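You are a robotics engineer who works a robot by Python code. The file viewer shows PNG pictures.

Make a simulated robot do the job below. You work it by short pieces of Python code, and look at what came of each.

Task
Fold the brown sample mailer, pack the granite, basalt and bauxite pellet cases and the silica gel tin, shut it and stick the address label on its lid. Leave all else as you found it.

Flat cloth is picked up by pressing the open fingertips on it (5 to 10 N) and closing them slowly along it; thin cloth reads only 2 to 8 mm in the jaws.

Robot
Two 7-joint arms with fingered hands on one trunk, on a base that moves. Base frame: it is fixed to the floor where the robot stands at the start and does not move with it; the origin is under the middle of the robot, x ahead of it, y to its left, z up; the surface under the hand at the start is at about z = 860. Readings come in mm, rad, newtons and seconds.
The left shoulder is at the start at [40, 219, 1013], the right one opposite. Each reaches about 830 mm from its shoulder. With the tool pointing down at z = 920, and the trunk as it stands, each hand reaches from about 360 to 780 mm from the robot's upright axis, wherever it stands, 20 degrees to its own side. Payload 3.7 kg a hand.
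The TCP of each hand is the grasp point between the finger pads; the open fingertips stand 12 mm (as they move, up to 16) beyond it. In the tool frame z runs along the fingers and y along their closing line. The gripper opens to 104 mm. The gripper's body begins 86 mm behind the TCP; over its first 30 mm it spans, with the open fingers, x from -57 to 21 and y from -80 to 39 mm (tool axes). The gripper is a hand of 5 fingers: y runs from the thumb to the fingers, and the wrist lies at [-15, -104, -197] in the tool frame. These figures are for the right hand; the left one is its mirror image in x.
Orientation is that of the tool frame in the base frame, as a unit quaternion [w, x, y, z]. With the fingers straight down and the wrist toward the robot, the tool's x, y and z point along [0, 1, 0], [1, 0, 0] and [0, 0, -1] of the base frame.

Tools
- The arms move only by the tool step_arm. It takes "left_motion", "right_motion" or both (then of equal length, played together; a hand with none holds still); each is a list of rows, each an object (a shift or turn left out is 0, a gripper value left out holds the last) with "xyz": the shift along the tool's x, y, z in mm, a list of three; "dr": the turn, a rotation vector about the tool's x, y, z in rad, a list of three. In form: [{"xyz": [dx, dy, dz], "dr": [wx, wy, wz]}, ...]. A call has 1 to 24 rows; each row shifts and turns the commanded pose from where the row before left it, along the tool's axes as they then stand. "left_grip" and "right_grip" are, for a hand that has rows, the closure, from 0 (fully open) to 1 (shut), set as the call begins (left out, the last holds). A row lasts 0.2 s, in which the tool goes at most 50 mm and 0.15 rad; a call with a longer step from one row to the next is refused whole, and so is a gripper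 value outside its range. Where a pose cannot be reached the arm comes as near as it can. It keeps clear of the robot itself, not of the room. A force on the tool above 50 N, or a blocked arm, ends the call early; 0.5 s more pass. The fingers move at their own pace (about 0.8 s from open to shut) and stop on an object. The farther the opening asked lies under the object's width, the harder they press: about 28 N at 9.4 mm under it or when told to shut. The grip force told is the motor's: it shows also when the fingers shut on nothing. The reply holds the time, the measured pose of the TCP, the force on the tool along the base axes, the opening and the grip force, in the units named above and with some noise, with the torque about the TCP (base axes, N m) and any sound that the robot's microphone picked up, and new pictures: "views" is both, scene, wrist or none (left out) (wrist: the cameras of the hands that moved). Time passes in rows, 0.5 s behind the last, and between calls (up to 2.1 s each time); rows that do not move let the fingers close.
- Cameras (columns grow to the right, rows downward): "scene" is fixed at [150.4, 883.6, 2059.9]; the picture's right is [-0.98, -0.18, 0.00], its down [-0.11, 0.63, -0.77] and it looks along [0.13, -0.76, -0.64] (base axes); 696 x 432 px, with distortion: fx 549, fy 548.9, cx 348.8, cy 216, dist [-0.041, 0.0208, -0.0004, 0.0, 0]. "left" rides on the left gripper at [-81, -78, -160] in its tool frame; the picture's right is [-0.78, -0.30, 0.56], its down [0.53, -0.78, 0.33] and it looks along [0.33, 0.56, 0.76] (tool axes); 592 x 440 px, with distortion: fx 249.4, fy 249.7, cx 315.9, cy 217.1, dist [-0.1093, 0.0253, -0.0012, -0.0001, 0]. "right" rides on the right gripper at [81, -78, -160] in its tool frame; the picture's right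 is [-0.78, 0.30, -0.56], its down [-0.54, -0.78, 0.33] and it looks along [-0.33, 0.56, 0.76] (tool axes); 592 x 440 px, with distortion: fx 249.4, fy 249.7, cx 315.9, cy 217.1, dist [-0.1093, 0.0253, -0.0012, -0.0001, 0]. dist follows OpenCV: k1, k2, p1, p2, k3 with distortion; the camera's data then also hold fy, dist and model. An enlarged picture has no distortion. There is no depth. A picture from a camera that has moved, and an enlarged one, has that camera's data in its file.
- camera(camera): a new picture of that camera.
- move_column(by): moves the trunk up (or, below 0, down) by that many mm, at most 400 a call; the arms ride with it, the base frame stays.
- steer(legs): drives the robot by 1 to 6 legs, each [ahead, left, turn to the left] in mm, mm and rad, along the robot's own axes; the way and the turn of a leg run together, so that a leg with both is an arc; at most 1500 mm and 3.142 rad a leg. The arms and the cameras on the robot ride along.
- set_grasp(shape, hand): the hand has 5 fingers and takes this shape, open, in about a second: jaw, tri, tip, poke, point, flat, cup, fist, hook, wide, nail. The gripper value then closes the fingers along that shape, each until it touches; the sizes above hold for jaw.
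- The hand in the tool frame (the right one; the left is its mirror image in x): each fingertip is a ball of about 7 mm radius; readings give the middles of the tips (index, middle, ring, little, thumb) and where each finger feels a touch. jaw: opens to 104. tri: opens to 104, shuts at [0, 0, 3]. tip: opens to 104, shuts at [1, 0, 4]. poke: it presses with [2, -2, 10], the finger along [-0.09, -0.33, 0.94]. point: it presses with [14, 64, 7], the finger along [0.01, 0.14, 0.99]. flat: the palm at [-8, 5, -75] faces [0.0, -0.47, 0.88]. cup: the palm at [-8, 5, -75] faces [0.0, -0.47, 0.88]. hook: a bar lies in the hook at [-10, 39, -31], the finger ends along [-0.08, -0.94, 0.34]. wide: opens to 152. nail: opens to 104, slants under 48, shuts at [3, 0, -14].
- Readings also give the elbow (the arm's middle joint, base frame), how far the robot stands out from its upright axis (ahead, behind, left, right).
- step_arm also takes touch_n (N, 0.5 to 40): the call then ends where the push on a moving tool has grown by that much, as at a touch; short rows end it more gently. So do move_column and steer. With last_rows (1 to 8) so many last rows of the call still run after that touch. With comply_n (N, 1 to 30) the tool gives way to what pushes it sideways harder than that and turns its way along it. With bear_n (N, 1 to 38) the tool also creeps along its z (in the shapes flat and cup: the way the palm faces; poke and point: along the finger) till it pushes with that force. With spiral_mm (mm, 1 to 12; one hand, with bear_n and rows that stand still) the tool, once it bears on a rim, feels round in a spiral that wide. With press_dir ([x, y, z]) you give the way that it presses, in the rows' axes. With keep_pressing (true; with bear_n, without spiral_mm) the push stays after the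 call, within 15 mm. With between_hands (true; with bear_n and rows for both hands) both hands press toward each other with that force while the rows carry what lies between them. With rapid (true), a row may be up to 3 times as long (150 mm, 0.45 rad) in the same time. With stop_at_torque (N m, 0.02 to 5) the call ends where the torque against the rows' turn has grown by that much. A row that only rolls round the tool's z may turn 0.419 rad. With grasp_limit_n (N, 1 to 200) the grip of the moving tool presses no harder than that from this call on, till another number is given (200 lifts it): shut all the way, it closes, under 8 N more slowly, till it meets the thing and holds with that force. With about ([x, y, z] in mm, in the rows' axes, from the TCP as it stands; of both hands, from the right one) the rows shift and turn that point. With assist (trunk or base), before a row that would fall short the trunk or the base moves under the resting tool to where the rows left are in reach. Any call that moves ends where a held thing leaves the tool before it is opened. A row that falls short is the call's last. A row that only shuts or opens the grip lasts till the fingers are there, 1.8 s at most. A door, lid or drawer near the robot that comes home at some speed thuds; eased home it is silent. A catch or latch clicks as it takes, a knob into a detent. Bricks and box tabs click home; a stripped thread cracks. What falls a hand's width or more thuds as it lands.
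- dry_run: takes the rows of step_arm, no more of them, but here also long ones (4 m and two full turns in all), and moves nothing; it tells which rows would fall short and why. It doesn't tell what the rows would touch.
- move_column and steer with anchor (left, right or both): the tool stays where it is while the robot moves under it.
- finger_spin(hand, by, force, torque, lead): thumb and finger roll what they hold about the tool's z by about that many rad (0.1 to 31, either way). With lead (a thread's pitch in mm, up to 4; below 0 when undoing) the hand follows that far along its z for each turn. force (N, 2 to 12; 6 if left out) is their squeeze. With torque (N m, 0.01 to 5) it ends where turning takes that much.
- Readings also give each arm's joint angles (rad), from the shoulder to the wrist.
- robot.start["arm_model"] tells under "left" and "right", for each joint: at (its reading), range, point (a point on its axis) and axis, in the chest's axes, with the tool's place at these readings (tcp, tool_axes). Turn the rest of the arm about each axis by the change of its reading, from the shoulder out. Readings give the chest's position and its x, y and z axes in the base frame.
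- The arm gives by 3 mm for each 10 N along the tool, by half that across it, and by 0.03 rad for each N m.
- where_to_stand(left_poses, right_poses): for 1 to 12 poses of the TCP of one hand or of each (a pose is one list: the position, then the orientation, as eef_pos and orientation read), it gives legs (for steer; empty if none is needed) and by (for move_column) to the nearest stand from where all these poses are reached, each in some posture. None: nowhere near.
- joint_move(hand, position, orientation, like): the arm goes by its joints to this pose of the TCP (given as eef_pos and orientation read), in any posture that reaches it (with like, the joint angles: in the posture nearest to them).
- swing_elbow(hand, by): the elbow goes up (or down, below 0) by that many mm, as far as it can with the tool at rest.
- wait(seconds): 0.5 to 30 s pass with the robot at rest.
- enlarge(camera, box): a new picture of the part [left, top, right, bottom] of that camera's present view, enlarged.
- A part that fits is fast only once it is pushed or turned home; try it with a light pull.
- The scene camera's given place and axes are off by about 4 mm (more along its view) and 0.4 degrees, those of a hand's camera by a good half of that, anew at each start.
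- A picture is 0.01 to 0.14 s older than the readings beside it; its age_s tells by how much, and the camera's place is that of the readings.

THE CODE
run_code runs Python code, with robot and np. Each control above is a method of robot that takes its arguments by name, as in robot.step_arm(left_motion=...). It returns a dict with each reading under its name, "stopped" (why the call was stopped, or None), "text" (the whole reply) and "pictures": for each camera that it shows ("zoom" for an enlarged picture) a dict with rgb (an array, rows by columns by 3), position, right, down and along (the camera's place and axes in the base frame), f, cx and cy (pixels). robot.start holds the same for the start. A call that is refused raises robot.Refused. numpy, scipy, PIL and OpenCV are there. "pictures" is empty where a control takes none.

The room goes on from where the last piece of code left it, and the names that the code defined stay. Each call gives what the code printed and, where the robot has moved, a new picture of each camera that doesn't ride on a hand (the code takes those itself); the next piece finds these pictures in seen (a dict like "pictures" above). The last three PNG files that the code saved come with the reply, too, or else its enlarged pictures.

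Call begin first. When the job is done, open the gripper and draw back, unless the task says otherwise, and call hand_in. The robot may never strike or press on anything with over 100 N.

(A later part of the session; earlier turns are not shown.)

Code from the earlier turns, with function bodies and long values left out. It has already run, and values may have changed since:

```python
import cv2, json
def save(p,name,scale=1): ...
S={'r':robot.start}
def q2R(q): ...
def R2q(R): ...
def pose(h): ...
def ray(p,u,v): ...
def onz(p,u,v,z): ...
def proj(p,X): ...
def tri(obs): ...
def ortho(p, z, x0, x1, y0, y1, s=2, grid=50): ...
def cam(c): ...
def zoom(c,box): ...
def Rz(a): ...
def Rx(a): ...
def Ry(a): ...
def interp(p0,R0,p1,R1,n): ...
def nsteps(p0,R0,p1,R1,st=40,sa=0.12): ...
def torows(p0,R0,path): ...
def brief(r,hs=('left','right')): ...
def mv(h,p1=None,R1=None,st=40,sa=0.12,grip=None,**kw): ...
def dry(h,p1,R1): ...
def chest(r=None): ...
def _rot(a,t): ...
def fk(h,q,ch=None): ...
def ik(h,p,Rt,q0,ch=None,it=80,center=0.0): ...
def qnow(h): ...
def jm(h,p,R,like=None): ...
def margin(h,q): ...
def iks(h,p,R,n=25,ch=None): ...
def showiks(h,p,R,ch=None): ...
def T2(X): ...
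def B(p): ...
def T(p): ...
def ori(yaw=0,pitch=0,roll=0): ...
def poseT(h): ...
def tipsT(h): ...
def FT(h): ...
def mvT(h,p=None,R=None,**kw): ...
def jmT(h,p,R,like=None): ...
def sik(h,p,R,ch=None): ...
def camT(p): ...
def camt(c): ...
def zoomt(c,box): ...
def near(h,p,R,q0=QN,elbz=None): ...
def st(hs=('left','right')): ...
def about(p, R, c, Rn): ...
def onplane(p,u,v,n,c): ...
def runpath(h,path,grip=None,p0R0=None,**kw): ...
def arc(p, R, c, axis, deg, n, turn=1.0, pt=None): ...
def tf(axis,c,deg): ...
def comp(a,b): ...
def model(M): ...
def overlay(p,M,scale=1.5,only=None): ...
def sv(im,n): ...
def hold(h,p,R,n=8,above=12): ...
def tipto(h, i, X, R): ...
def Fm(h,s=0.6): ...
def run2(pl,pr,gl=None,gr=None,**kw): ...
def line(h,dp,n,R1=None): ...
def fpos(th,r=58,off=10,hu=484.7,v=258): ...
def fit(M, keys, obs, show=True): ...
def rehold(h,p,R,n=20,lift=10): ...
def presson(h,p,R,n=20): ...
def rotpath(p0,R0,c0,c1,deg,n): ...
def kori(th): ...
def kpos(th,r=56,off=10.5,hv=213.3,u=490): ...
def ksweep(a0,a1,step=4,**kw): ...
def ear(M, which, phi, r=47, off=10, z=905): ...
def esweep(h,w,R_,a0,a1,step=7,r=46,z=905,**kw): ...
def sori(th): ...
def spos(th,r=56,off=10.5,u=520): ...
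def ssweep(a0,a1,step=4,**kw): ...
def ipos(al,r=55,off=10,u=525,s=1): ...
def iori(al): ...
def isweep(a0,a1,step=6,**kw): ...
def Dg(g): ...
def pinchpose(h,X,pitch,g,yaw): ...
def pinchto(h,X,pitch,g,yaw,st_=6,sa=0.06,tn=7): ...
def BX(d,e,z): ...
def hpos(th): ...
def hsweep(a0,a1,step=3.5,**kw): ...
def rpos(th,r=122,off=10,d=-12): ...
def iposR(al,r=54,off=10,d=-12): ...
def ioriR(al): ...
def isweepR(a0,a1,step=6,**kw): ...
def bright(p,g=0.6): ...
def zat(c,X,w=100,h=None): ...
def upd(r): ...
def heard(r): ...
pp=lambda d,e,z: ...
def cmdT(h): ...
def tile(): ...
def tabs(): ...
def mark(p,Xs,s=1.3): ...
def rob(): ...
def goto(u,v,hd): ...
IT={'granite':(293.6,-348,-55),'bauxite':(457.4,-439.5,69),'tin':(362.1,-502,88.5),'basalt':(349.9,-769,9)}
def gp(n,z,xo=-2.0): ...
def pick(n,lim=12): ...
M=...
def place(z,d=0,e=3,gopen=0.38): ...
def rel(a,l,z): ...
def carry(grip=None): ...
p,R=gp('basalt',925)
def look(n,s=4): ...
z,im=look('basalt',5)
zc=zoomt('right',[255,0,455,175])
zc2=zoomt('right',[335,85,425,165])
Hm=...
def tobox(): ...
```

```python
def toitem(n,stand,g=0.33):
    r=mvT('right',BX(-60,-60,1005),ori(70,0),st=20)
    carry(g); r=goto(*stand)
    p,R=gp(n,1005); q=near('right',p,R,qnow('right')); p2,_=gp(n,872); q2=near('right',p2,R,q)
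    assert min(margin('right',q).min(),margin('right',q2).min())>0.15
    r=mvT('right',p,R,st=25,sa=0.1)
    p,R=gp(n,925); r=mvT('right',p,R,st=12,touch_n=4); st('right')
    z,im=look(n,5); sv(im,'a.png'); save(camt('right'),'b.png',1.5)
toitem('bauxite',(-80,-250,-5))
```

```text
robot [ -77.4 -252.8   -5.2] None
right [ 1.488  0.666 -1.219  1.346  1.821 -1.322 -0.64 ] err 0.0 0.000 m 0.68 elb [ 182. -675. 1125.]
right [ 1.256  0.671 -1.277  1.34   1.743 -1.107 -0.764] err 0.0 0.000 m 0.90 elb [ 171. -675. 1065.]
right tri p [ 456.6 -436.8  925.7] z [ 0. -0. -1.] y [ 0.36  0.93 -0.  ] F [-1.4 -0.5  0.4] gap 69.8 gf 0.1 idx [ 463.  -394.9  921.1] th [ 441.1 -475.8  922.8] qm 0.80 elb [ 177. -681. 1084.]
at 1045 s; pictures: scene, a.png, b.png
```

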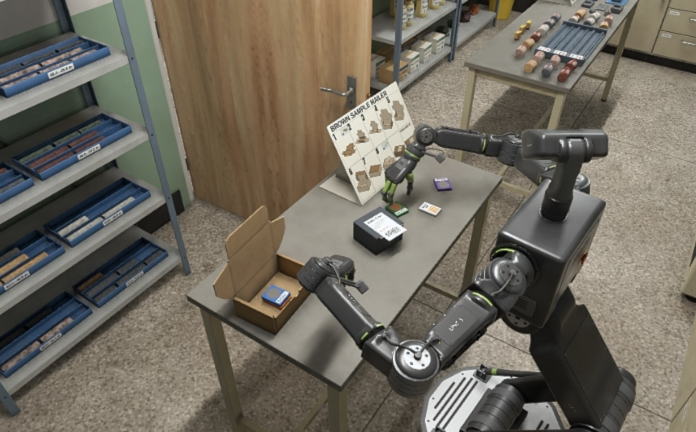

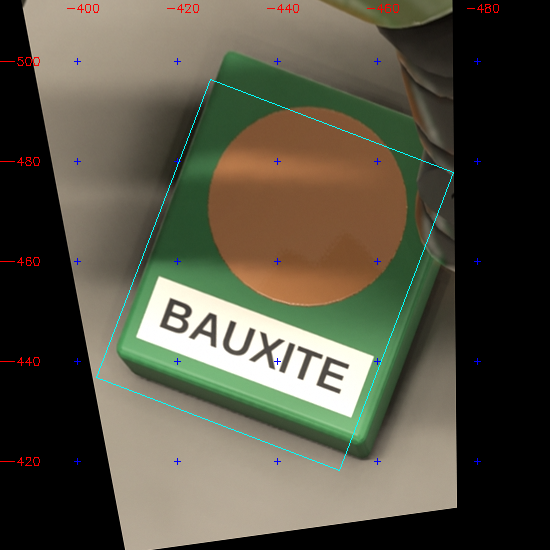

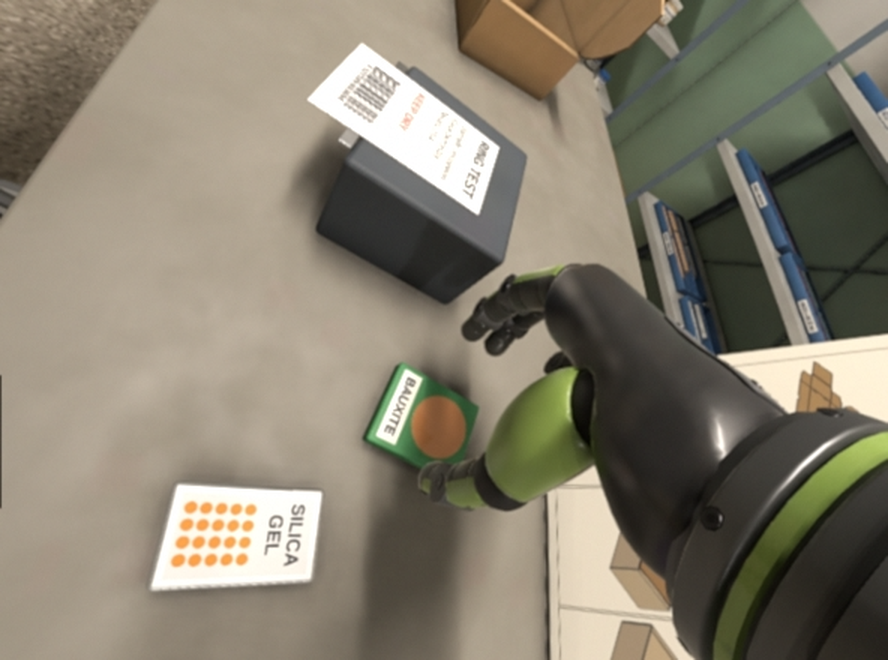

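```python
IT['bauxite']=(462.5,-443.3,69)
ok=pick('bauxite')
g=S['r']['right_finger_gap']; print(g)
if ok and 44<g<52:
    tobox()
    print(place(898.5,d=0,e=2))
save(camt('right'),'a.png',1.5); save(zat('scene',BX(0,0,890),70),'b.png',1.2)
```

```text
right tri p [ 459.9 -443.5  871.7] z [ 0.  0. -1.] y [0.36 0.93 0.  ] F [-0.4  0.   1. ] gap 70.4 gf 0.0 idx [ 466.3 -401.6  867.2] th [ 444.1 -483.6  868.5] qm 0.88 elb [ 172. -677. 1058.]
STOPPED: stopped in row 10 (right hand): the force on the tool changed by as much as was asked; the commanded pose now lies on the row's line, as far along as the tool got
  >> right_touch: [-, [-12.4, 41.5, 12.0], -, -, -] | stopped in row 10 (right hand): the force on the tool changed by as much as was asked; the commanded pose now lies on the row's line, as far along as the tool got
right tri p [ 458.5 -444.8  873.4] z [ 0.  0. -1.] y [0.36 0.93 0.  ] F [-0.3 -0.1  0.4] gap 47.6 gf 12.0 idx [ 461.7 -414.5  869.7] th [ 445.8 -476.8  870.3] qm 0.88 elb [ 170. -676. 1063.]
  >> left_mean force: [-0.01, 0.07, 0.12] | right_mean force: [-0.01, -0.05, -0.07] | right_touch: [[9.0, 25.5, 4.0], [-9.6, 24.6, 4.1], -, -, [0.4, -28.9, 2.5]]
right tri p [ 459.9 -444.9  903.8] z [-0.  0. -1.] y [0.35 0.94 0.  ] F [-0.5  0.2 -1.3] gap 47.6 gf 12.4 idx [ 462.7 -414.6  900.2] th [ 447.5 -477.   900.6] qm 0.82 elb [ 173. -677. 1075.]
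  >> right_touch: [[8.4, 24.9, 3.8], [-8.5, 25.0, 4.5], -, -, [0.3, -28.9, 3.4]]
47.6
robot [-81.5  38.3  19.8] None
right tri p [539.3 103.8 990.9] z [-0. -0. -1.] y [-0.07  1.   -0.  ] F [-0.7  0.2 -0.4] gap 47.2 gf 11.7 idx [529.3 132.5 987.2] th [541.5  70.5 988.5] qm 0.59 elb [ 347. -185. 1113.]
  >> right_touch: [[8.5, 25.2, 3.7], [-8.9, 25.8, 4.6], -, -, [-0.6, -29.2, 3.2]]
right tri p [543.8 108.9 899.5] z [-0.    0.01 -1.  ] y [-0.07  1.    0.01] F [-0.1  0.2  1. ] gap 47.3 gf 12.2 idx [533.7 137.7 896. ] th [546.8  74.6 896.3] qm 0.73 elb [ 336. -182. 1070.]
STOPPED: stopped in row 9 (right hand): the force on the tool changed by as much as was asked; the commanded pose now lies on the row's line, as far along as the tool got
  >> right_touch: [[9.0, 25.4, 3.6], [-7.6, 26.0, 3.8], -, -, [0.4, -29.6, 2.7]] | stopped in row 9 (right hand): the force on the tool changed by as much as was asked; the commanded pose now lies on the row's line, as far along as the tool got
right tri p [543.6 108.8 898.8] z [-0.    0.01 -1.  ] y [-0.07  1.    0.01] F [-0.1 -0.   0.1] gap 64.5 gf 0.0 idx [531.5 147.4 894.6] th [546.3  68.1 895.8] qm 0.73 elb [ 338. -183. 1071.]
  >> left_mean force: [-0.12, 0.21, 0.06] | right_mean force: [0.02, -0.07, 0.15]
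True
at 1077 s; pictures: scene, a.png, b.png
```

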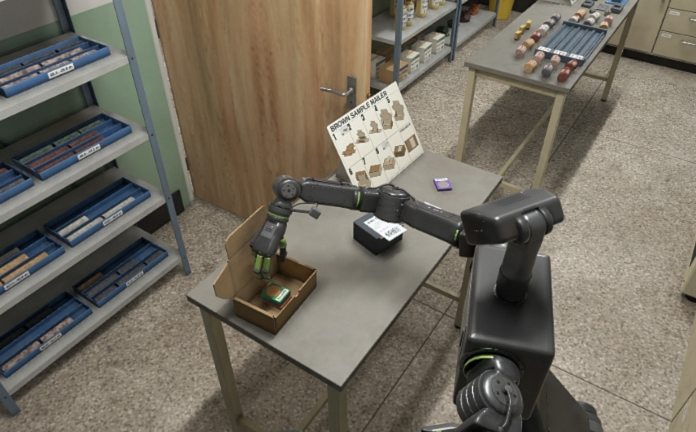

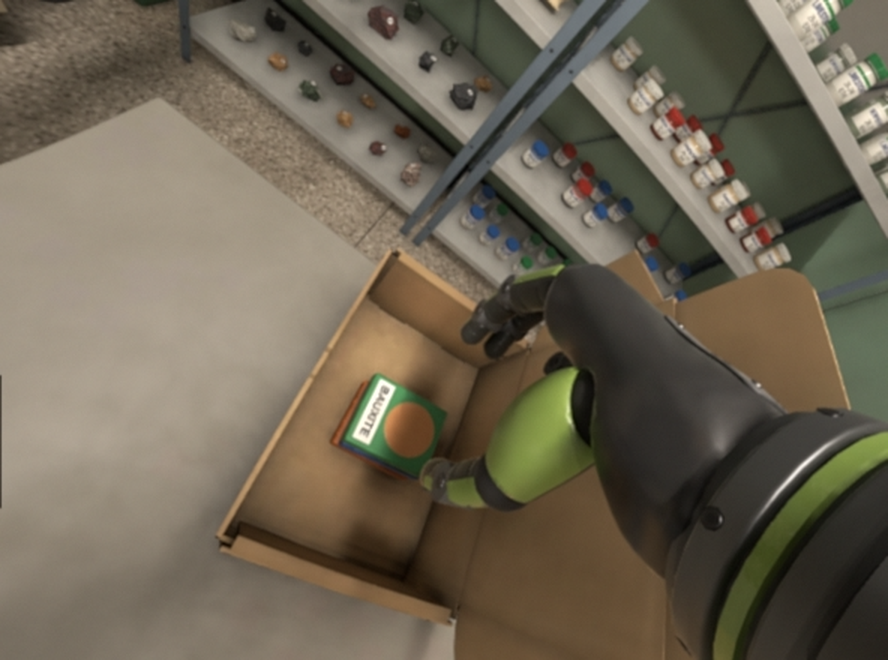

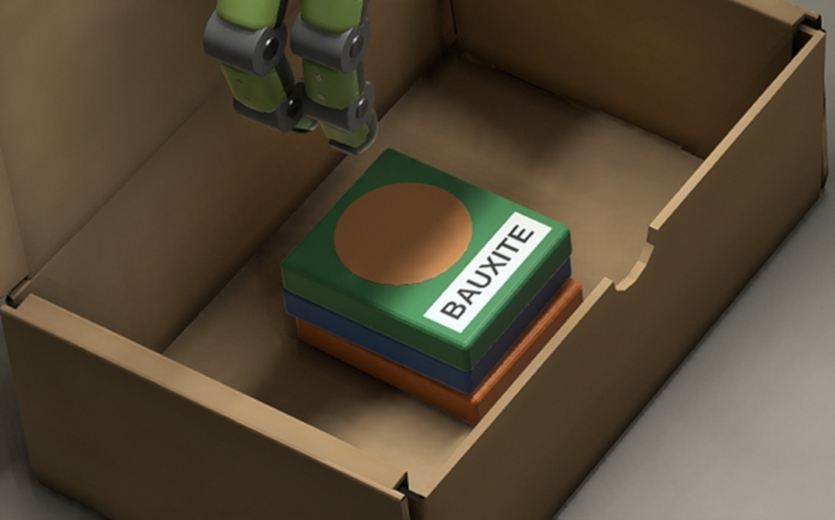

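```python
IT['tin']=(365.5,-505,88.5)
toitem('tin',(-100,-400,-3),g=0.40)
```

```text
robot [ -99.7 -400.8   -3.1] None
right [ 1.42   0.637 -1.137  1.608  1.848 -1.396 -0.64 ] err 0.0 0.000 m 0.61 elb [ 182. -808. 1106.]
right [ 1.184  0.654 -1.226  1.606  1.709 -1.195 -0.779] err 0.0 0.000 m 0.81 elb [ 164. -812. 1044.]
right tri p [ 363.5 -503.5  924.6] z [ 0. -0. -1.] y [ 0.02  1.   -0.  ] F [ 0.2 -0.1  0.5] gap 62.1 gf 0.0 idx [ 355.4 -465.8  920.9] th [ 361.6 -542.4  921.2] qm 0.72 elb [ 168. -815. 1062.]
at 1091 s; pictures: scene, a.png, b.png
```

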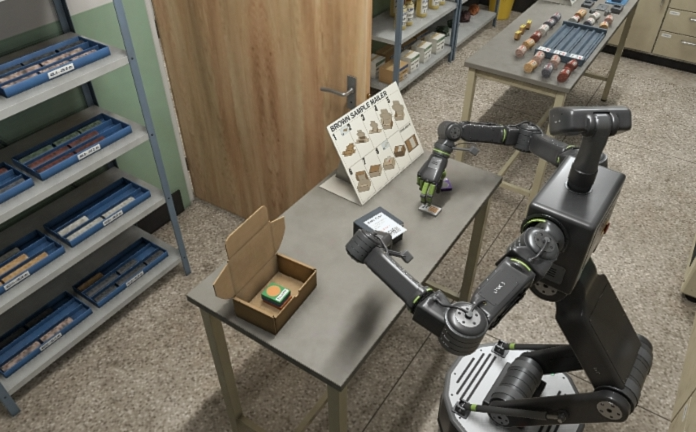

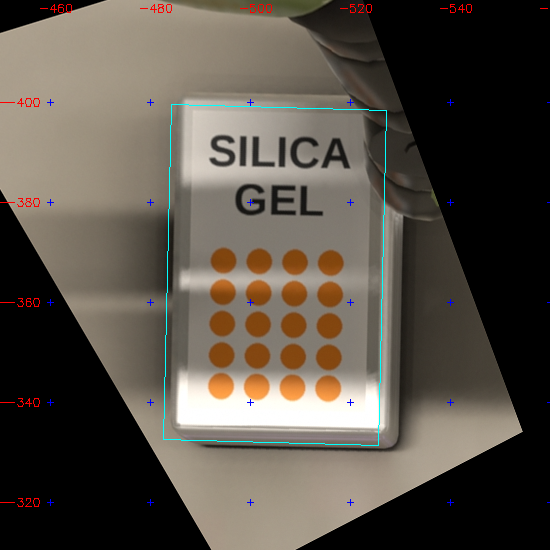

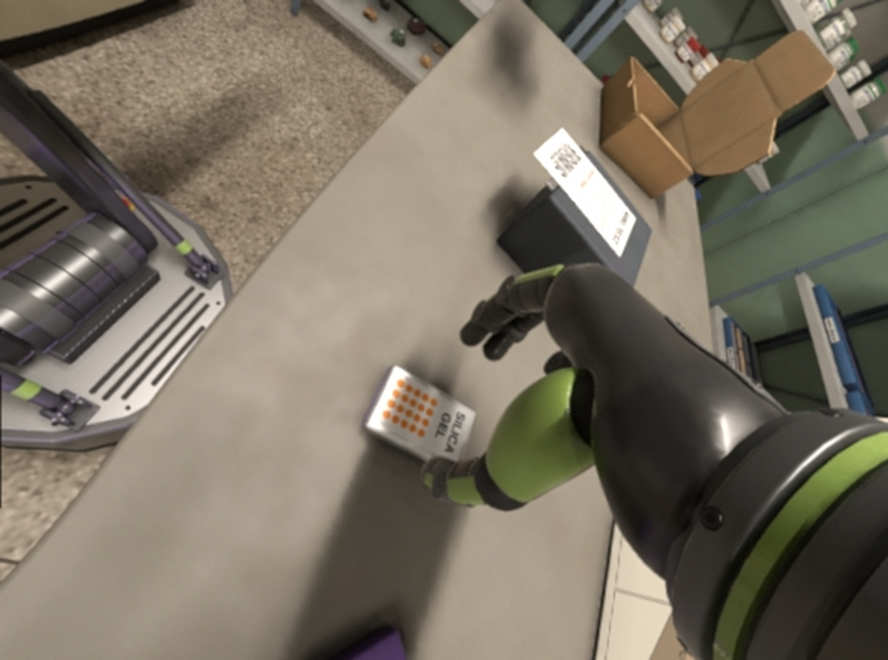

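```python
IT['tin']=(367.5,-506,89)
ok=pick('tin')
g=S['r']['right_finger_gap']; print(g)
if ok and 35<g<45:
    tobox()
    print(place(910.5,d=0,e=2,gopen=0.46))
save(camt('right'),'a.png',1.5); save(zat('scene',BX(0,0,890),70),'b.png',1.2)
```

```text
right tri p [ 366.3 -505.5  872. ] z [-0.  0. -1.] y [0.02 1.   0.  ] F [-0.8  0.3  0.7] gap 62.1 gf 0.0 idx [ 357.9 -467.8  868.6] th [ 364.5 -544.4  868.4] qm 0.78 elb [ 164. -808. 1040.]
STOPPED: stopped in row 10 (right hand): the force on the tool changed by as much as was asked; the commanded pose now lies on the row's line, as far along as the tool got
  >> stopped in row 10 (right hand): the force on the tool changed by as much as was asked; the commanded pose now lies on the row's line, as far along as the tool got
right tri p [ 365.9 -505.5  872.3] z [-0.  0. -1.] y [0.02 1.   0.  ] F [ 0.5 -0.3 -0.1] gap 38.9 gf 12.2 idx [ 358.5 -479.2  868.9] th [ 365.3 -534.6  869. ] qm 0.78 elb [ 165. -813. 1037.]
  >> left_mean force: [-0.08, 0.18, -0.14] | right_mean force: [0.09, -0.11, 0.34] | right_touch: [[7.9, 20.5, 3.9], [-8.6, 21.2, 4.0], -, -, [-0.1, -24.1, 3.7]]
right tri p [ 364.8 -506.4  902.7] z [-0.  0. -1.] y [0.01 1.   0.  ] F [-0.6  0.5  0.3] gap 38.9 gf 11.9 idx [ 357.1 -480.1  899.3] th [ 364.4 -535.5  899.4] qm 0.73 elb [ 168. -811. 1047.]
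  >> right_touch: [[8.6, 21.3, 4.0], [-8.0, 21.3, 3.4], -, -, [0.1, -24.2, 3.2]]
38.9
robot [-81.   35.8  20. ] None
right tri p [540.8 105.8 990.6] z [-0. -0. -1.] y [-0.07  1.   -0.  ] F [-1.2  0.2 -0.3] gap 37.9 gf 12.4 idx [530.5 131.1 986.4] th [543.7  77.3 987.9] qm 0.56 elb [ 349. -180. 1105.]
  >> right_touch: [[8.2, 21.8, 4.2], [-8.0, 20.4, 3.9], -, -, [-0.9, -24.0, 3.3]]
right tri p [545.9 108.1 911.2] z [ 0.  0. -1.] y [-0.08  1.    0.  ] F [-0.2 -0.1  0. ] gap 38.7 gf 12.0 idx [535.2 132.5 907.9] th [548.1  78.5 908.4] qm 0.68 elb [ 341. -184. 1068.]
STOPPED: stopped in row 9 (right hand): the force on the tool changed by as much as was asked; the commanded pose now lies on the row's line, as far along as the tool got
  >> right_touch: [[9.2, 20.7, 5.0], [-9.1, 21.5, 3.6], -, -, [0.1, -24.2, 2.8]] | stopped in row 9 (right hand): the force on the tool changed by as much as was asked; the commanded pose now lies on the row's line, as far along as the tool got
right tri p [546.  107.9 911.1] z [ 0.  0. -1.] y [-0.08  1.    0.  ] F [-1.  -0.5  0. ] gap 56.3 gf 0.0 idx [533.9 142.6 907.4] th [549.   72.2 907.9] qm 0.68 elb [ 341. -184. 1068.]
  >> left_mean force: [-0.09, 0.13, 0.35] | right_mean force: [0.04, -0.02, 0.27]
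True
at 1123 s; pictures: scene, a.png, b.png
```

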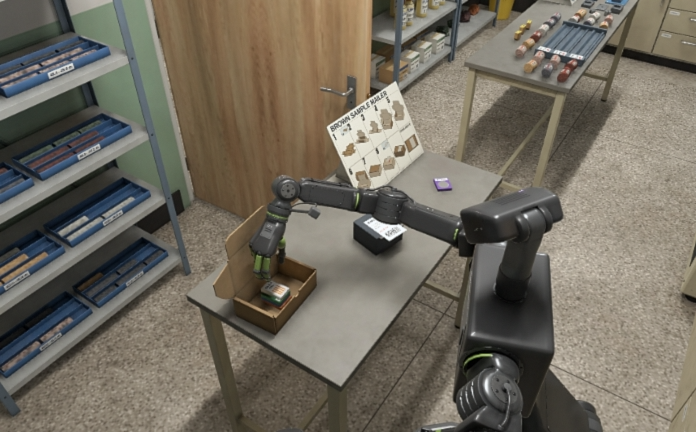

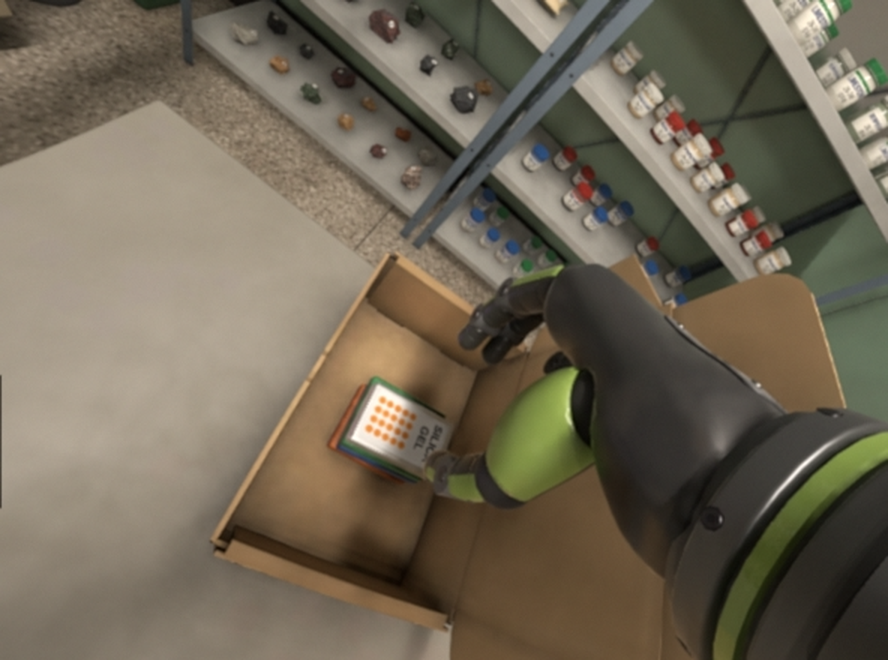

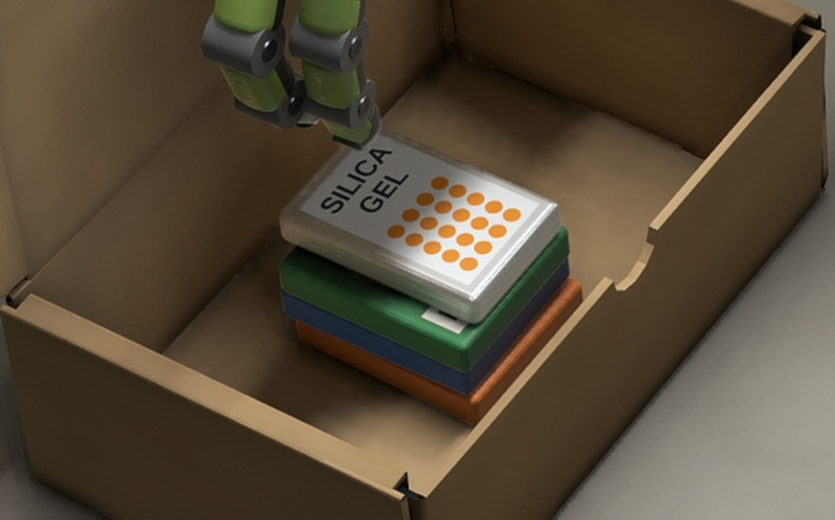

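```python
r=mvT('right',BX(-70,-70,1010),ori(70,0),st=20)
r=mvT('right',[400,-150,1020],ori(20,15),st=25,sa=0.1); st('right')
ps=camt('scene'); pr=camt('right')
zb=zat('scene',BX(20,0,980),95)
M={**M,'F':88,'K':90,'lid':0,'tuck':0}
sv(overlay(zb,M,1.6,only=['base','F','K','lid','tuck','dL','dR']),'a.png')
save(zoomt('scene',[345,155,395,200]),'b.png',1.5)
sv(overlay(pr,M,1.6,only=['base','F','K','lid','tuck','dL','dR']),'c.png')
```

```text
right tri p [ 400.3 -149.  1020.6] z [ 0.24  0.09 -0.97] y [0.91 0.33 0.26] F [ 0.8 -0.5  0.3] gap 56.3 gf 0.1 idx [ 430.2 -128.  1026. ] th [ 368.5 -160.8 1008.4] qm 0.06 elb [ 109. -461. 1165.]
at 1127 s; pictures: scene, a.png, b.png, c.png
```

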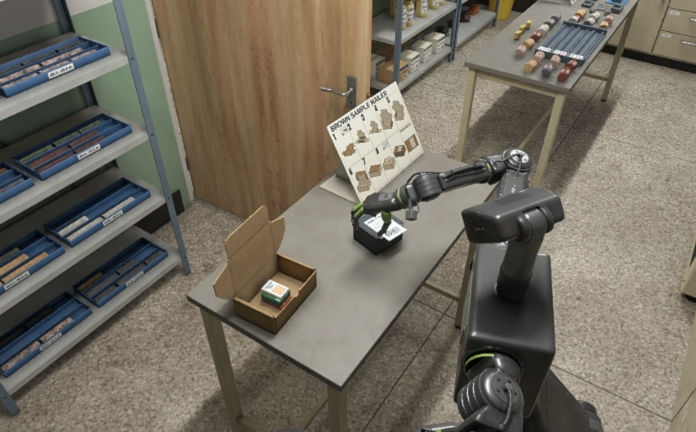

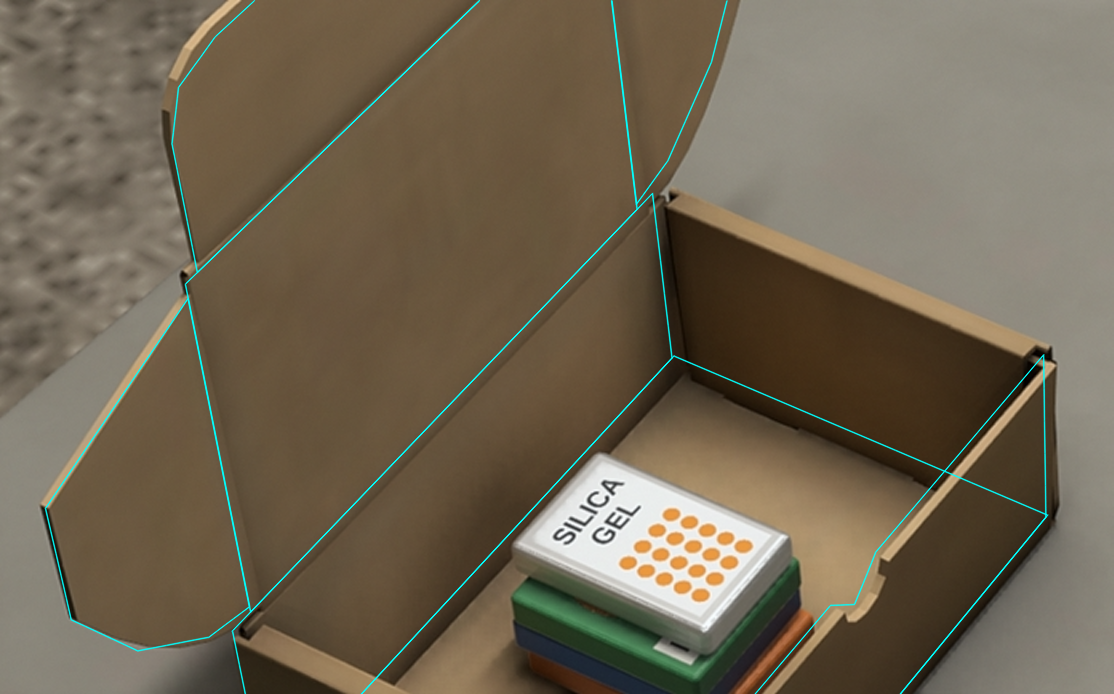

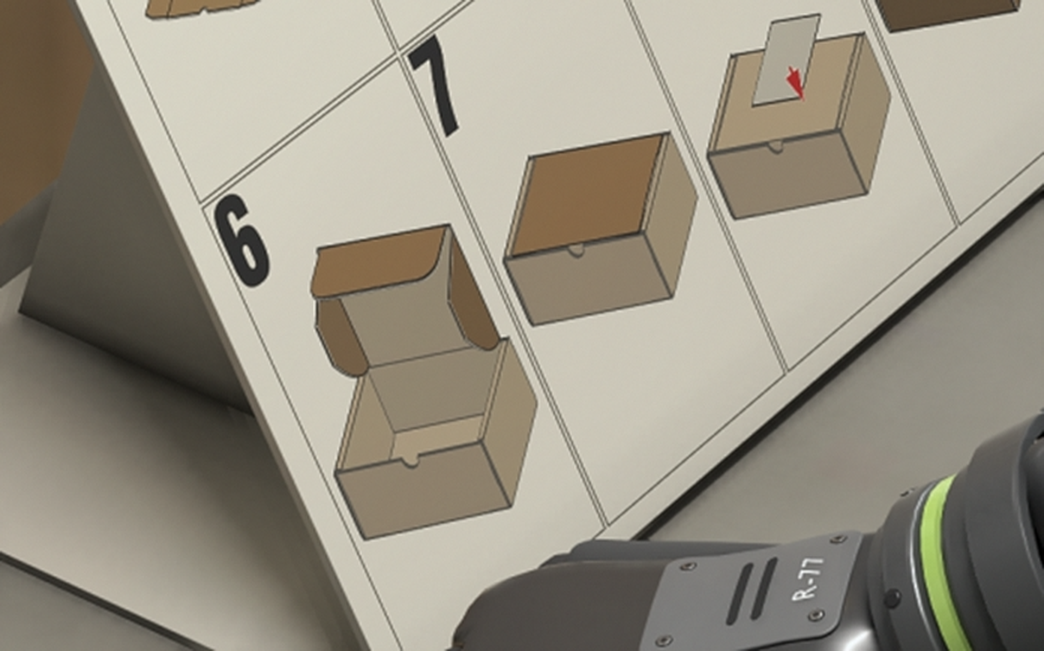

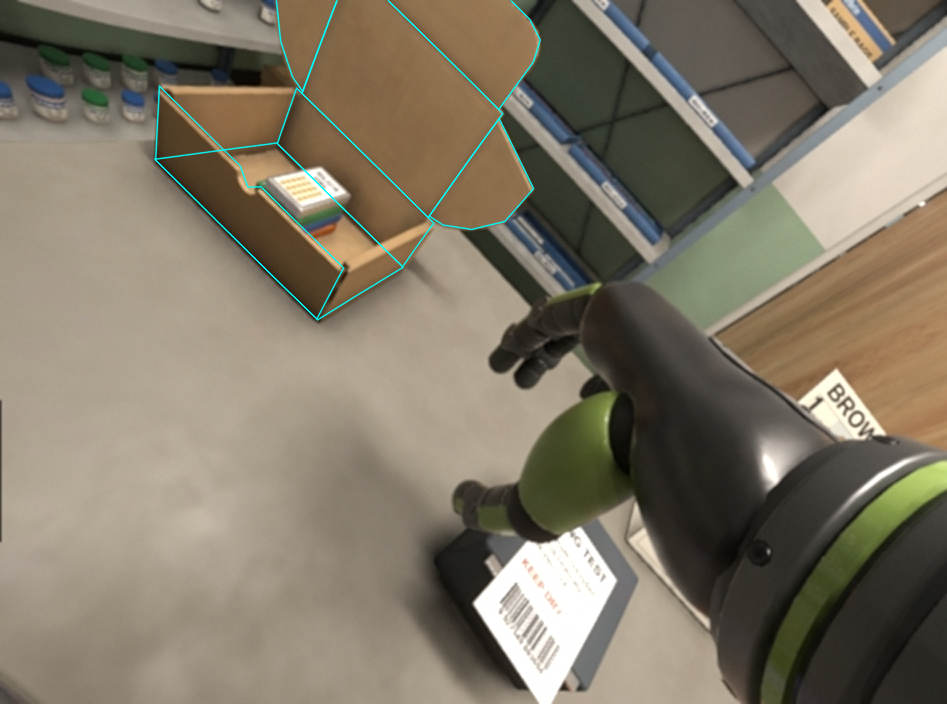

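```python
r=mvT('right',[400,-130,1030],ori(45,0),st=25,sa=0.1)
r=goto(-25,100,4); st('right'); st('left')
def flatR(h,psi,el=0):
    f=np.array([np.cos(np.radians(psi))*np.cos(np.radians(el)),np.sin(np.radians(psi))*np.cos(np.radians(el)),np.sin(np.radians(el))])
    up=np.array([0,0,1.])-f*f[2]; up/=np.linalg.norm(up)
    x=-up if h=='left' else up; n=np.cross(x,f)
    A=np.array([[1,0,0],[0,.882,.471],[0,-.471,.882]]).T
    return np.array([x,f,n]).T@A.T
MID={'left':np.array([10.5,102.9,-15.9]),'right':np.array([-10.5,102.9,-15.9])}
yb=M['yaw']
for h,s in (('left',1),('right',-1)):
    for el in (0,-15):
        R=flatR(h,yb-s*50,el)
        for P in ((110,160),(50,135),(28,72)):
            print(h,el,P); near(h,BX(P[0],s*P[1],1012)-R@MID[h],R,qnow(h))
for h,s in (('right',1),('left',-1)):
    for pit in (0,10):
        print('hold',h,pit); sik(h,BX(69,s*30,1070),ori(yb,pit))
```

```text
robot [-25.7  99.    4.2] None
right tri p [ 393.9 -189.8 1029.7] z [ 0. -0. -1.] y [ 0.87  0.49 -0.  ] F [0.1 0.7 0. ] gap 56.3 gf 0.1 idx [ 420.3 -164.2 1025.9] th [ 362.7 -207.6 1026.6] qm 0.35 elb [  92. -426. 1134.]
left jaw p [ 331.4  485.1 1009.9] z [ 0.06 -0.16 -0.98] y [ 0.37 -0.91  0.17] F [-0.1  0.2  0.1] gap 25.8 gf 0.0 idx [ 333.4  464.7 1009.8] th [ 324.   503.9 1003. ] qm 0.70 elb [   6.  637. 1140.]
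left 0 (110, 160)
left [ 1.467  0.762 -1.85   1.042  0.307  1.07   2.751] err 0.0 0.000 m 0.25 elb [ 227.  545. 1103.]
left 0 (50, 135)
left [ 1.474  0.93  -1.841  1.433  0.313  0.853  2.667] err 0.0 0.000 m 0.34 elb [ 187.  580. 1109.]
left 0 (28, 72)
left [ 1.42   0.893 -1.765  1.604  0.327  0.639  2.612] err 0.0 0.000 m 0.39 elb [ 195.  572. 1098.]
left -15 (110, 160)
left [ 1.77   0.726 -2.191  1.104  0.304  1.012  2.982] err 0.0 0.000 m 0.02 elb [ 232.  539. 1172.]
left -15 (50, 135)
left [ 1.825  0.892 -2.152  1.486  0.223  0.782  2.979] err 0.0 0.000 m 0.02 elb [ 192.  574. 1176.]
left -15 (28, 72)
left [ 1.799  0.852 -2.085  1.652  0.232  0.567  2.977] err 0.0 0.000 m 0.02 elb [ 203.  566. 1174.]
right 0 (110, 160)
right [ 1.024  0.713 -0.801  0.842  2.589 -1.337 -0.001] err 0.0 0.000 m 0.27 elb [ 265. -295. 1018.]
right 0 (50, 135)
right [ 0.851  0.919 -0.824  1.3    2.704 -1.088  0.016] err 0.0 0.000 m 0.16 elb [ 211. -346. 1012.]
right 0 (28, 72)
right [ 0.782  0.901 -0.809  1.526  2.63  -0.881  0.082] err 0.0 0.000 m 0.23 elb [ 205. -342.  998.]
right -15 (110, 160)
right [ 1.13   0.743 -0.803  0.924  2.33  -1.35   0.321] err 0.0 0.000 m 0.53 elb [ 271. -302. 1045.]
right -15 (50, 135)
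right [ 0.979  0.942 -0.819  1.362  2.41  -1.127  0.418] err 0.0 0.000 m 0.45 elb [ 221. -349. 1037.]
right -15 (28, 72)
right [ 0.923  0.92  -0.809  1.581  2.301 -0.949  0.561] err 0.0 0.000 m 0.56 elb [ 219. -345. 1024.]
hold right 0
[ 1.884  0.137 -1.667  1.064 -1.798  1.29  -2.165] m 0.54 elb [ 335. -116. 1231.] wr [ 508.  118. 1267.]
[ 1.643  0.104 -1.199  1.064  0.934 -1.528  0.866] m 0.48 elb [ 348. -106. 1165.] wr [ 508.  118. 1267.]
hold right 10
[ 1.885  0.215 -1.693  1.289  1.137 -1.23   1.182] m 0.62 elb [ 334. -141. 1230.] wr [ 476.  116. 1246.]
[ 1.69   0.209 -1.381  1.289  0.905 -1.405  1.071] m 0.60 elb [ 346. -138. 1177.] wr [ 476.  116. 1246.]
[ 1.142 -0.377 -0.159  1.289  2.842  1.678 -2.891] m 0.02 elb [ 298.   24. 1031.] wr [ 476.  115. 1246.]
hold left 0
[ 1.784 -0.105 -1.455  0.807  1.147 -1.39   0.924] m 0.30 elb [ 310.  292. 1203.] wr [ 510.   88. 1267.]
[ 1.887 -0.105 -1.694  0.807 -1.756  1.285 -2.184] m 0.30 elb [ 303.  292. 1229.] wr [ 510.   88. 1267.]
hold left 10
[ 1.799 -0.005 -1.555  1.076  1.028 -1.319  1.145] m 0.40 elb [ 310.  324. 1206.] wr [ 478.   86. 1246.]
[ 1.93  -0.019 -1.785  1.076 -1.906  1.191 -1.933] m 0.38 elb [ 300.  319. 1242.] wr [ 478.   86. 1246.]
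[ 1.623 -0.036 -1.24   1.076  0.74  -1.469  1.021] m 0.37 elb [ 318.  315. 1157.] wr [ 478.   86. 1246.]
at 1131 s; pictures: scene
```

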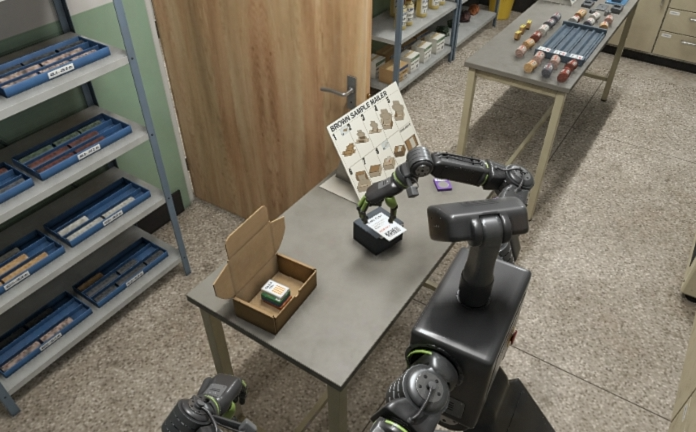

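```python
r=mvT('left',[350,470,1060],ori(-45,10),st=25,sa=0.1)
o=sik('left',[350,470,1060],ori(-45,10))
q1=[q for q in o if q[5]<0 and q[4]>0][0]
r=jmT('left',[350,470,1060],ori(-45,10),like=q1); st('left'); print(qnow('left'))
r=upd(robot.set_grasp(shape='jaw',hand='right'))
r=mvT('right',[450,-80,1160],ori(30,10),st=25,sa=0.1,grip=0.6,grasp_limit_n=200)
Rh=ori(yb+7,6)
r=mvT('right',BX(69,30,1160),Rh,st=20,sa=0.1); st('right'); print(qnow('right'))
pr=camt('right'); sv(overlay(pr,M,1.6,only=['base','F','K','lid','tuck','dL','dR']),'a.png')
```

```text
[ 0.628  1.597 -0.304  1.929  2.095 -1.139 -0.518] m 0.58 elb [  -9.  640. 1148.] wr [ 264.  578. 1236.]
[ 0.366  1.398  0.113  1.929  1.931 -1.332 -0.422] m 0.58 elb [  14.  637. 1093.] wr [ 264.  578. 1236.]
[ 1.712  1.579 -1.37   1.929  2.074 -1.161 -0.505] m 0.58 elb [  -7.  640. 1141.] wr [ 264.  578. 1236.]
[ 0.185  2.011 -0.193  1.929 -0.547  0.814  2.245] m 0.55 elb [ -26.  610. 1268.] wr [ 264.  578. 1236.]
[ 1.57   1.579 -1.228  1.929 -1.066  1.161  2.636] m 0.37 elb [  -7.  640. 1142.] wr [ 264.  578. 1236.]
left jaw p [ 351.7  469.5 1060.1] z [ 0.13 -0.12 -0.98] y [ 0.7  -0.7   0.18] F [-0.5  0.4 -0.8] gap 26.1 gf 0.0 idx [ 361.4  451.5 1060.1] th [ 337.6  483.9 1053.1] qm 0.58 elb [ -10.  638. 1150.]
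[ 1.297  1.595 -0.988  1.936  2.087 -1.129 -0.531]
right jaw p [ 610.8  140.3 1159.1] z [ 0.1   0.01 -1.  ] y [0.98 0.19 0.1 ] F [-0.4 -1.1 -0.6] gap 39.7 gf 0.1 idx [ 636.6  150.9 1158. ] th [ 583.1  135.4 1153.4] qm 0.44 elb [ 341. -102. 1193.]
[ 1.728  0.08  -1.026  1.035  0.885 -1.571  0.679]
at 1145 s; pictures: scene, a.png
```

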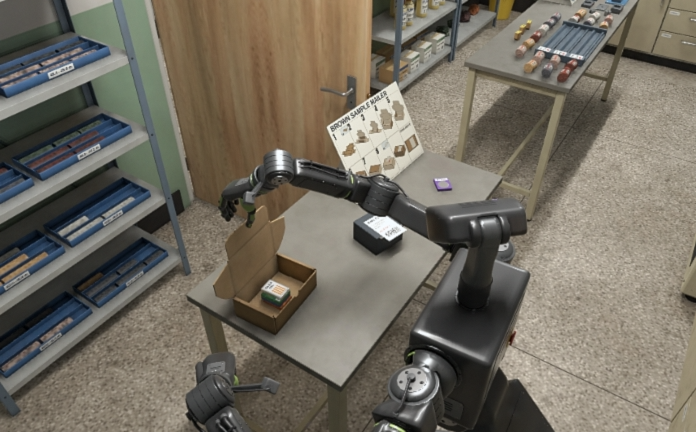

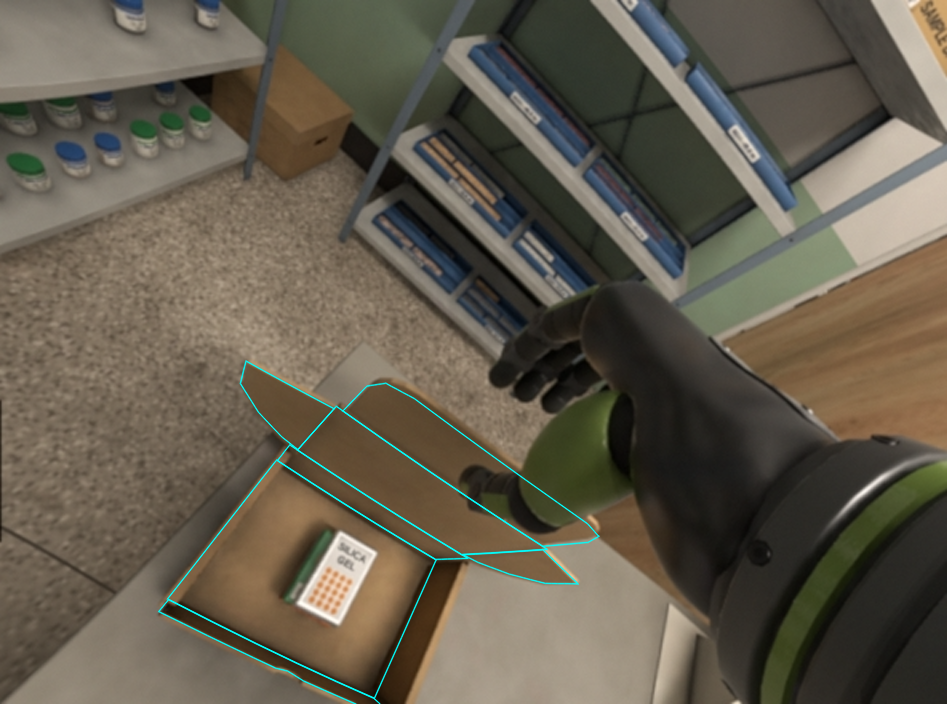

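```python
r=mvT('right',BX(71,30,1075),Rh,st=8,touch_n=2); st('right')
r=upd(robot.step_arm(right_motion=[{}]*4,right_grip=0.85))
r=upd(robot.step_arm(right_motion=[{}]*6,right_grip=1.0)); st('right')
r=upd(robot.step_arm(right_motion=[{}]*8,bear_n=8,keep_pressing=True)); st('right')
pr=camt('right'); sv(overlay(pr,M,2,only=['base','F','K','lid','tuck','dL','dR']),'a.png')
zb=zat('scene',BX(20,0,980),115); sv(overlay(zb,M,1.6,only=['base','F','K','lid','tuck','dL','dR']),'b.png')
```

```text
right jaw p [ 614.3  141.9 1075.3] z [ 0.11  0.02 -0.99] y [0.98 0.19 0.11] F [-0.   0.1 -0.1] gap 39.7 gf 0.0 idx [ 640.1  152.6 1074.5] th [ 586.6  137.  1069.3] qm 0.51 elb [ 347. -125. 1138.]
right jaw p [ 613.7  141.9 1075.2] z [ 0.11  0.02 -0.99] y [0.98 0.19 0.11] F [-1.1 -0.5 -0.6] gap 0.1 gf 28.3 idx [ 620.4  148.9 1071.2] th [ 609.   142.  1071.3] qm 0.51 elb [ 346. -124. 1137.]
  >> left_mean force: [0.16, 0.03, 0.09] | right_mean force: [-0.17, -0.26, -0.01] | right_touch: [[6.4, 4.6, 3.3], [-10.7, 0.6, 1.8], [-26.8, -1.8, 0.2], -, [0.5, -1.3, 2.7]]
right jaw p [ 613.6  142.3 1074. ] z [ 0.11  0.02 -0.99] y [0.98 0.19 0.11] F [ 0.2 -1.4  7.8] gap 0.1 gf 28.4 idx [ 620.9  149.6 1070.7] th [ 609.3  142.  1069.8] qm 0.52 elb [ 346. -124. 1135.]
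  >> left_mean force: [0.06, 0.11, 0.0] | right_mean force: [-0.55, -0.93, 6.27] | right_still pressing with: 8 | right_touch: [[7.1, 3.7, 4.1], [-10.5, 0.4, 1.8], [-26.7, -1.9, -0.6], [-40.8, -3.2, -13.9], [-1.1, 0.0, 3.5]]
at 1155 s; pictures: scene, a.png, b.png
```

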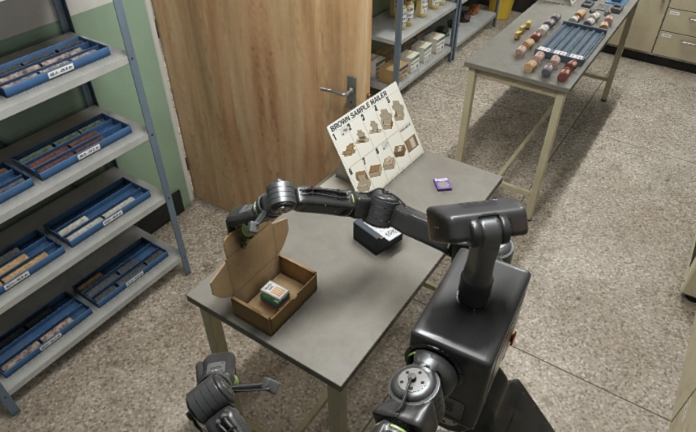

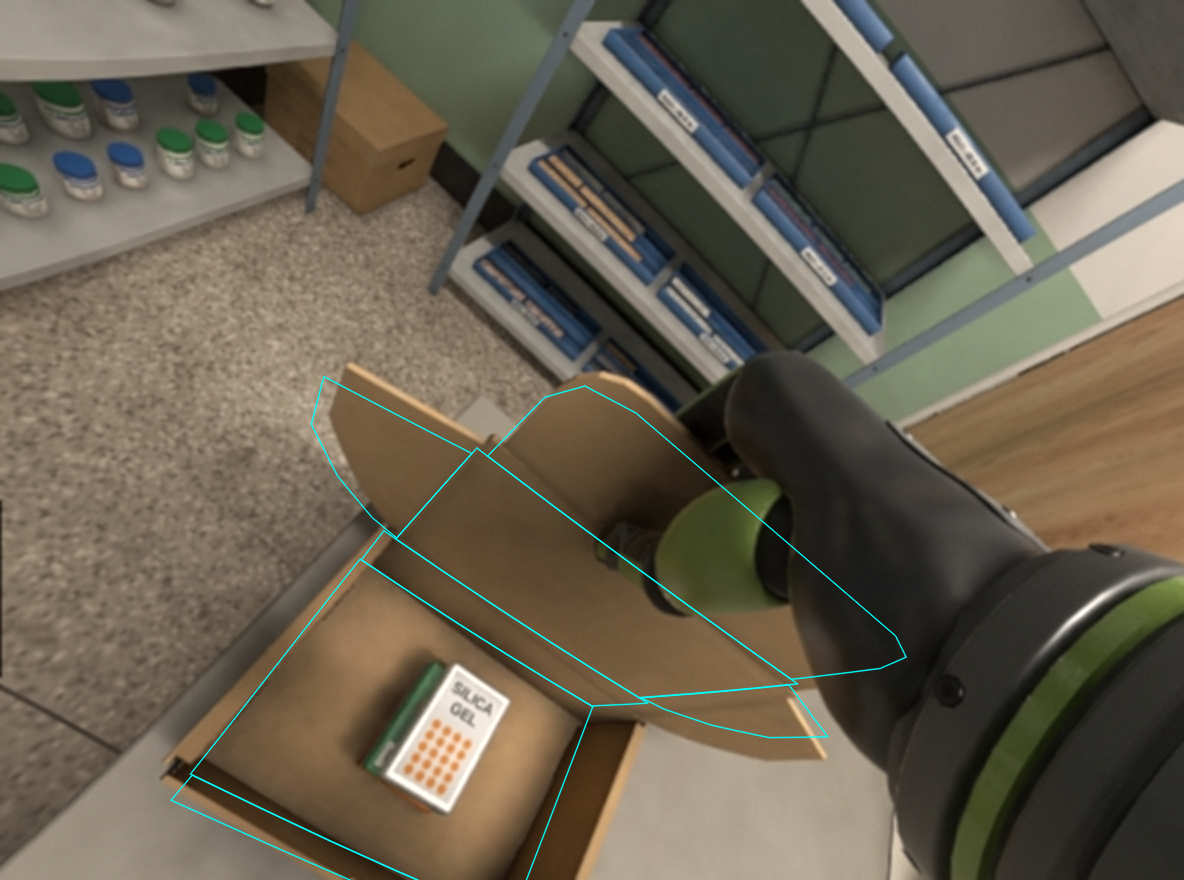

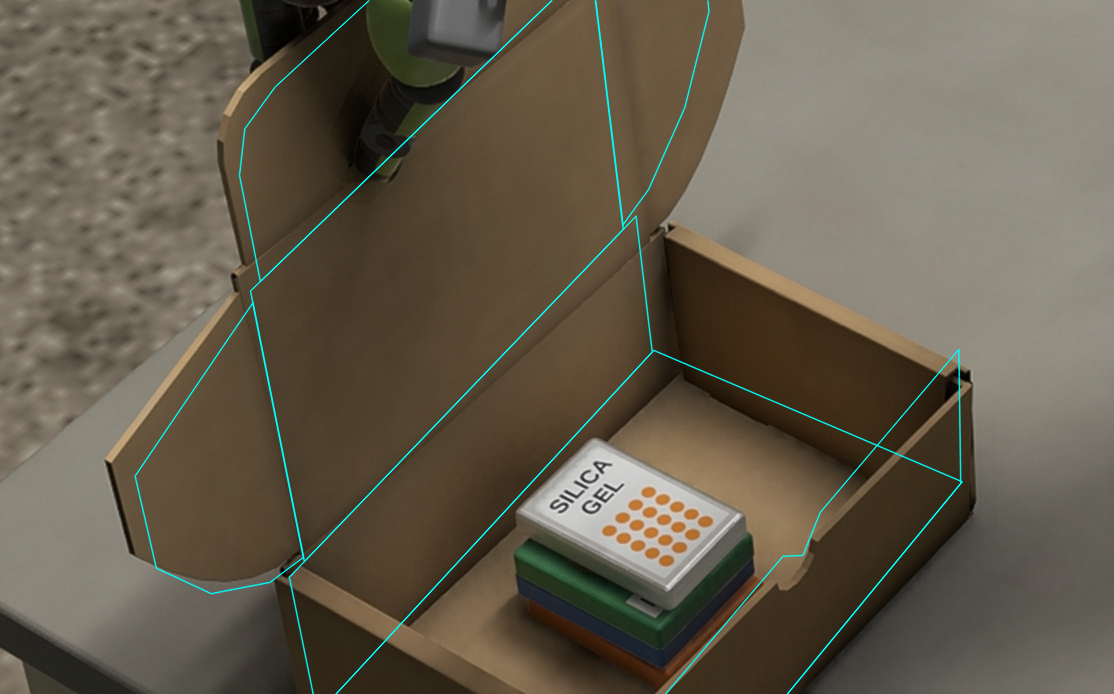

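```python
def sc(p): return {**p,'position':np.array(p['position'])+[0,3.3,0]}
zs=sc(zb)
obs=[(pr,'dL',4,347/2,367/2),(pr,'lid',1,490/2,440/2),(pr,'dR',4,824/2,757/2),(pr,'F',1,165/2,776/2),
     (zs,'dL',4,107/1.6,461/1.6),(zs,'dL',3,131/1.6,553/1.6),(zs,'lid',1,234/1.6,275/1.6),(zs,'F',5,968/1.6,385/1.6),(zs,'base',3,974/1.6,510/1.6)]
M=fit(M,['u','v','yaw','lid'],obs)
yb=M['yaw']
def flaphinge(s): 
    P=model(M); n='dL' if s>0 else 'dR'; a,b=P[n][0],P[n][5]; return a+(b-a)*(1012-a[2])/(b[2]-a[2])
def fpt(s,th,r=45,off=8.5):
    t=np.radians(th); return flaphinge(s)+Rz(M['yaw'])@np.array([-r*np.sin(t)+off*np.cos(t),s*(r*np.cos(t)+off*np.sin(t)),0])
def hb(s,dd,de,dz=0): return flaphinge(s)+Rz(M['yaw'])@np.array([dd,s*de,dz])
print(flaphinge(1))
r=upd(robot.set_grasp(shape='flat',hand='left'))
Rf=flatR('left',yb-50,-12)
q=qnow('left')
for X in (hb(1,-10,190,30),hb(1,40,90),hb(1,26,52),fpt(1,35),fpt(1,90),fpt(1,128)): q=near('left',X-Rf@MID['left'],Rf,q)
```

```text
{'u': 542.3, 'v': 110.4, 'yaw': -0.4, 'lid': -1.4} res mm [-0.6 -3.5 -0.8 -2.4  0.4  0.3 -3.9 -2.5  2.2 -2.4  2.2 -2.   1.5 -0.1  0.9 -4.7  0.  -2.2]
[ 613.666  202.904 1012.   ]
left [ 1.269  0.842 -1.018  0.803  2.574 -1.522  0.187] err 0.0 0.000 m 0.29 elb [ 201.  564. 1075.]
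left [ 1.254  0.643 -1.056  0.793  2.529 -1.331  0.18 ] err 0.0 0.000 m 0.33 elb [ 241.  518. 1059.]
left [ 1.204  0.69  -1.062  1.02   2.52  -1.174  0.251] err 0.0 0.000 m 0.34 elb [ 229.  529. 1049.]
left [ 1.123  0.834 -1.052  1.319  2.529 -1.036  0.314] err 0.0 0.000 m 0.33 elb [ 192.  562. 1043.]
left [ 1.092  0.876 -1.07   1.51   2.502 -0.895  0.376] err 0.0 0.000 m 0.36 elb [ 180.  570. 1041.]
left [ 1.112  0.824 -1.1    1.527  2.465 -0.831  0.415] err 0.0 0.000 m 0.40 elb [ 193.  559. 1039.]
at 1156 s; pictures: scene
```

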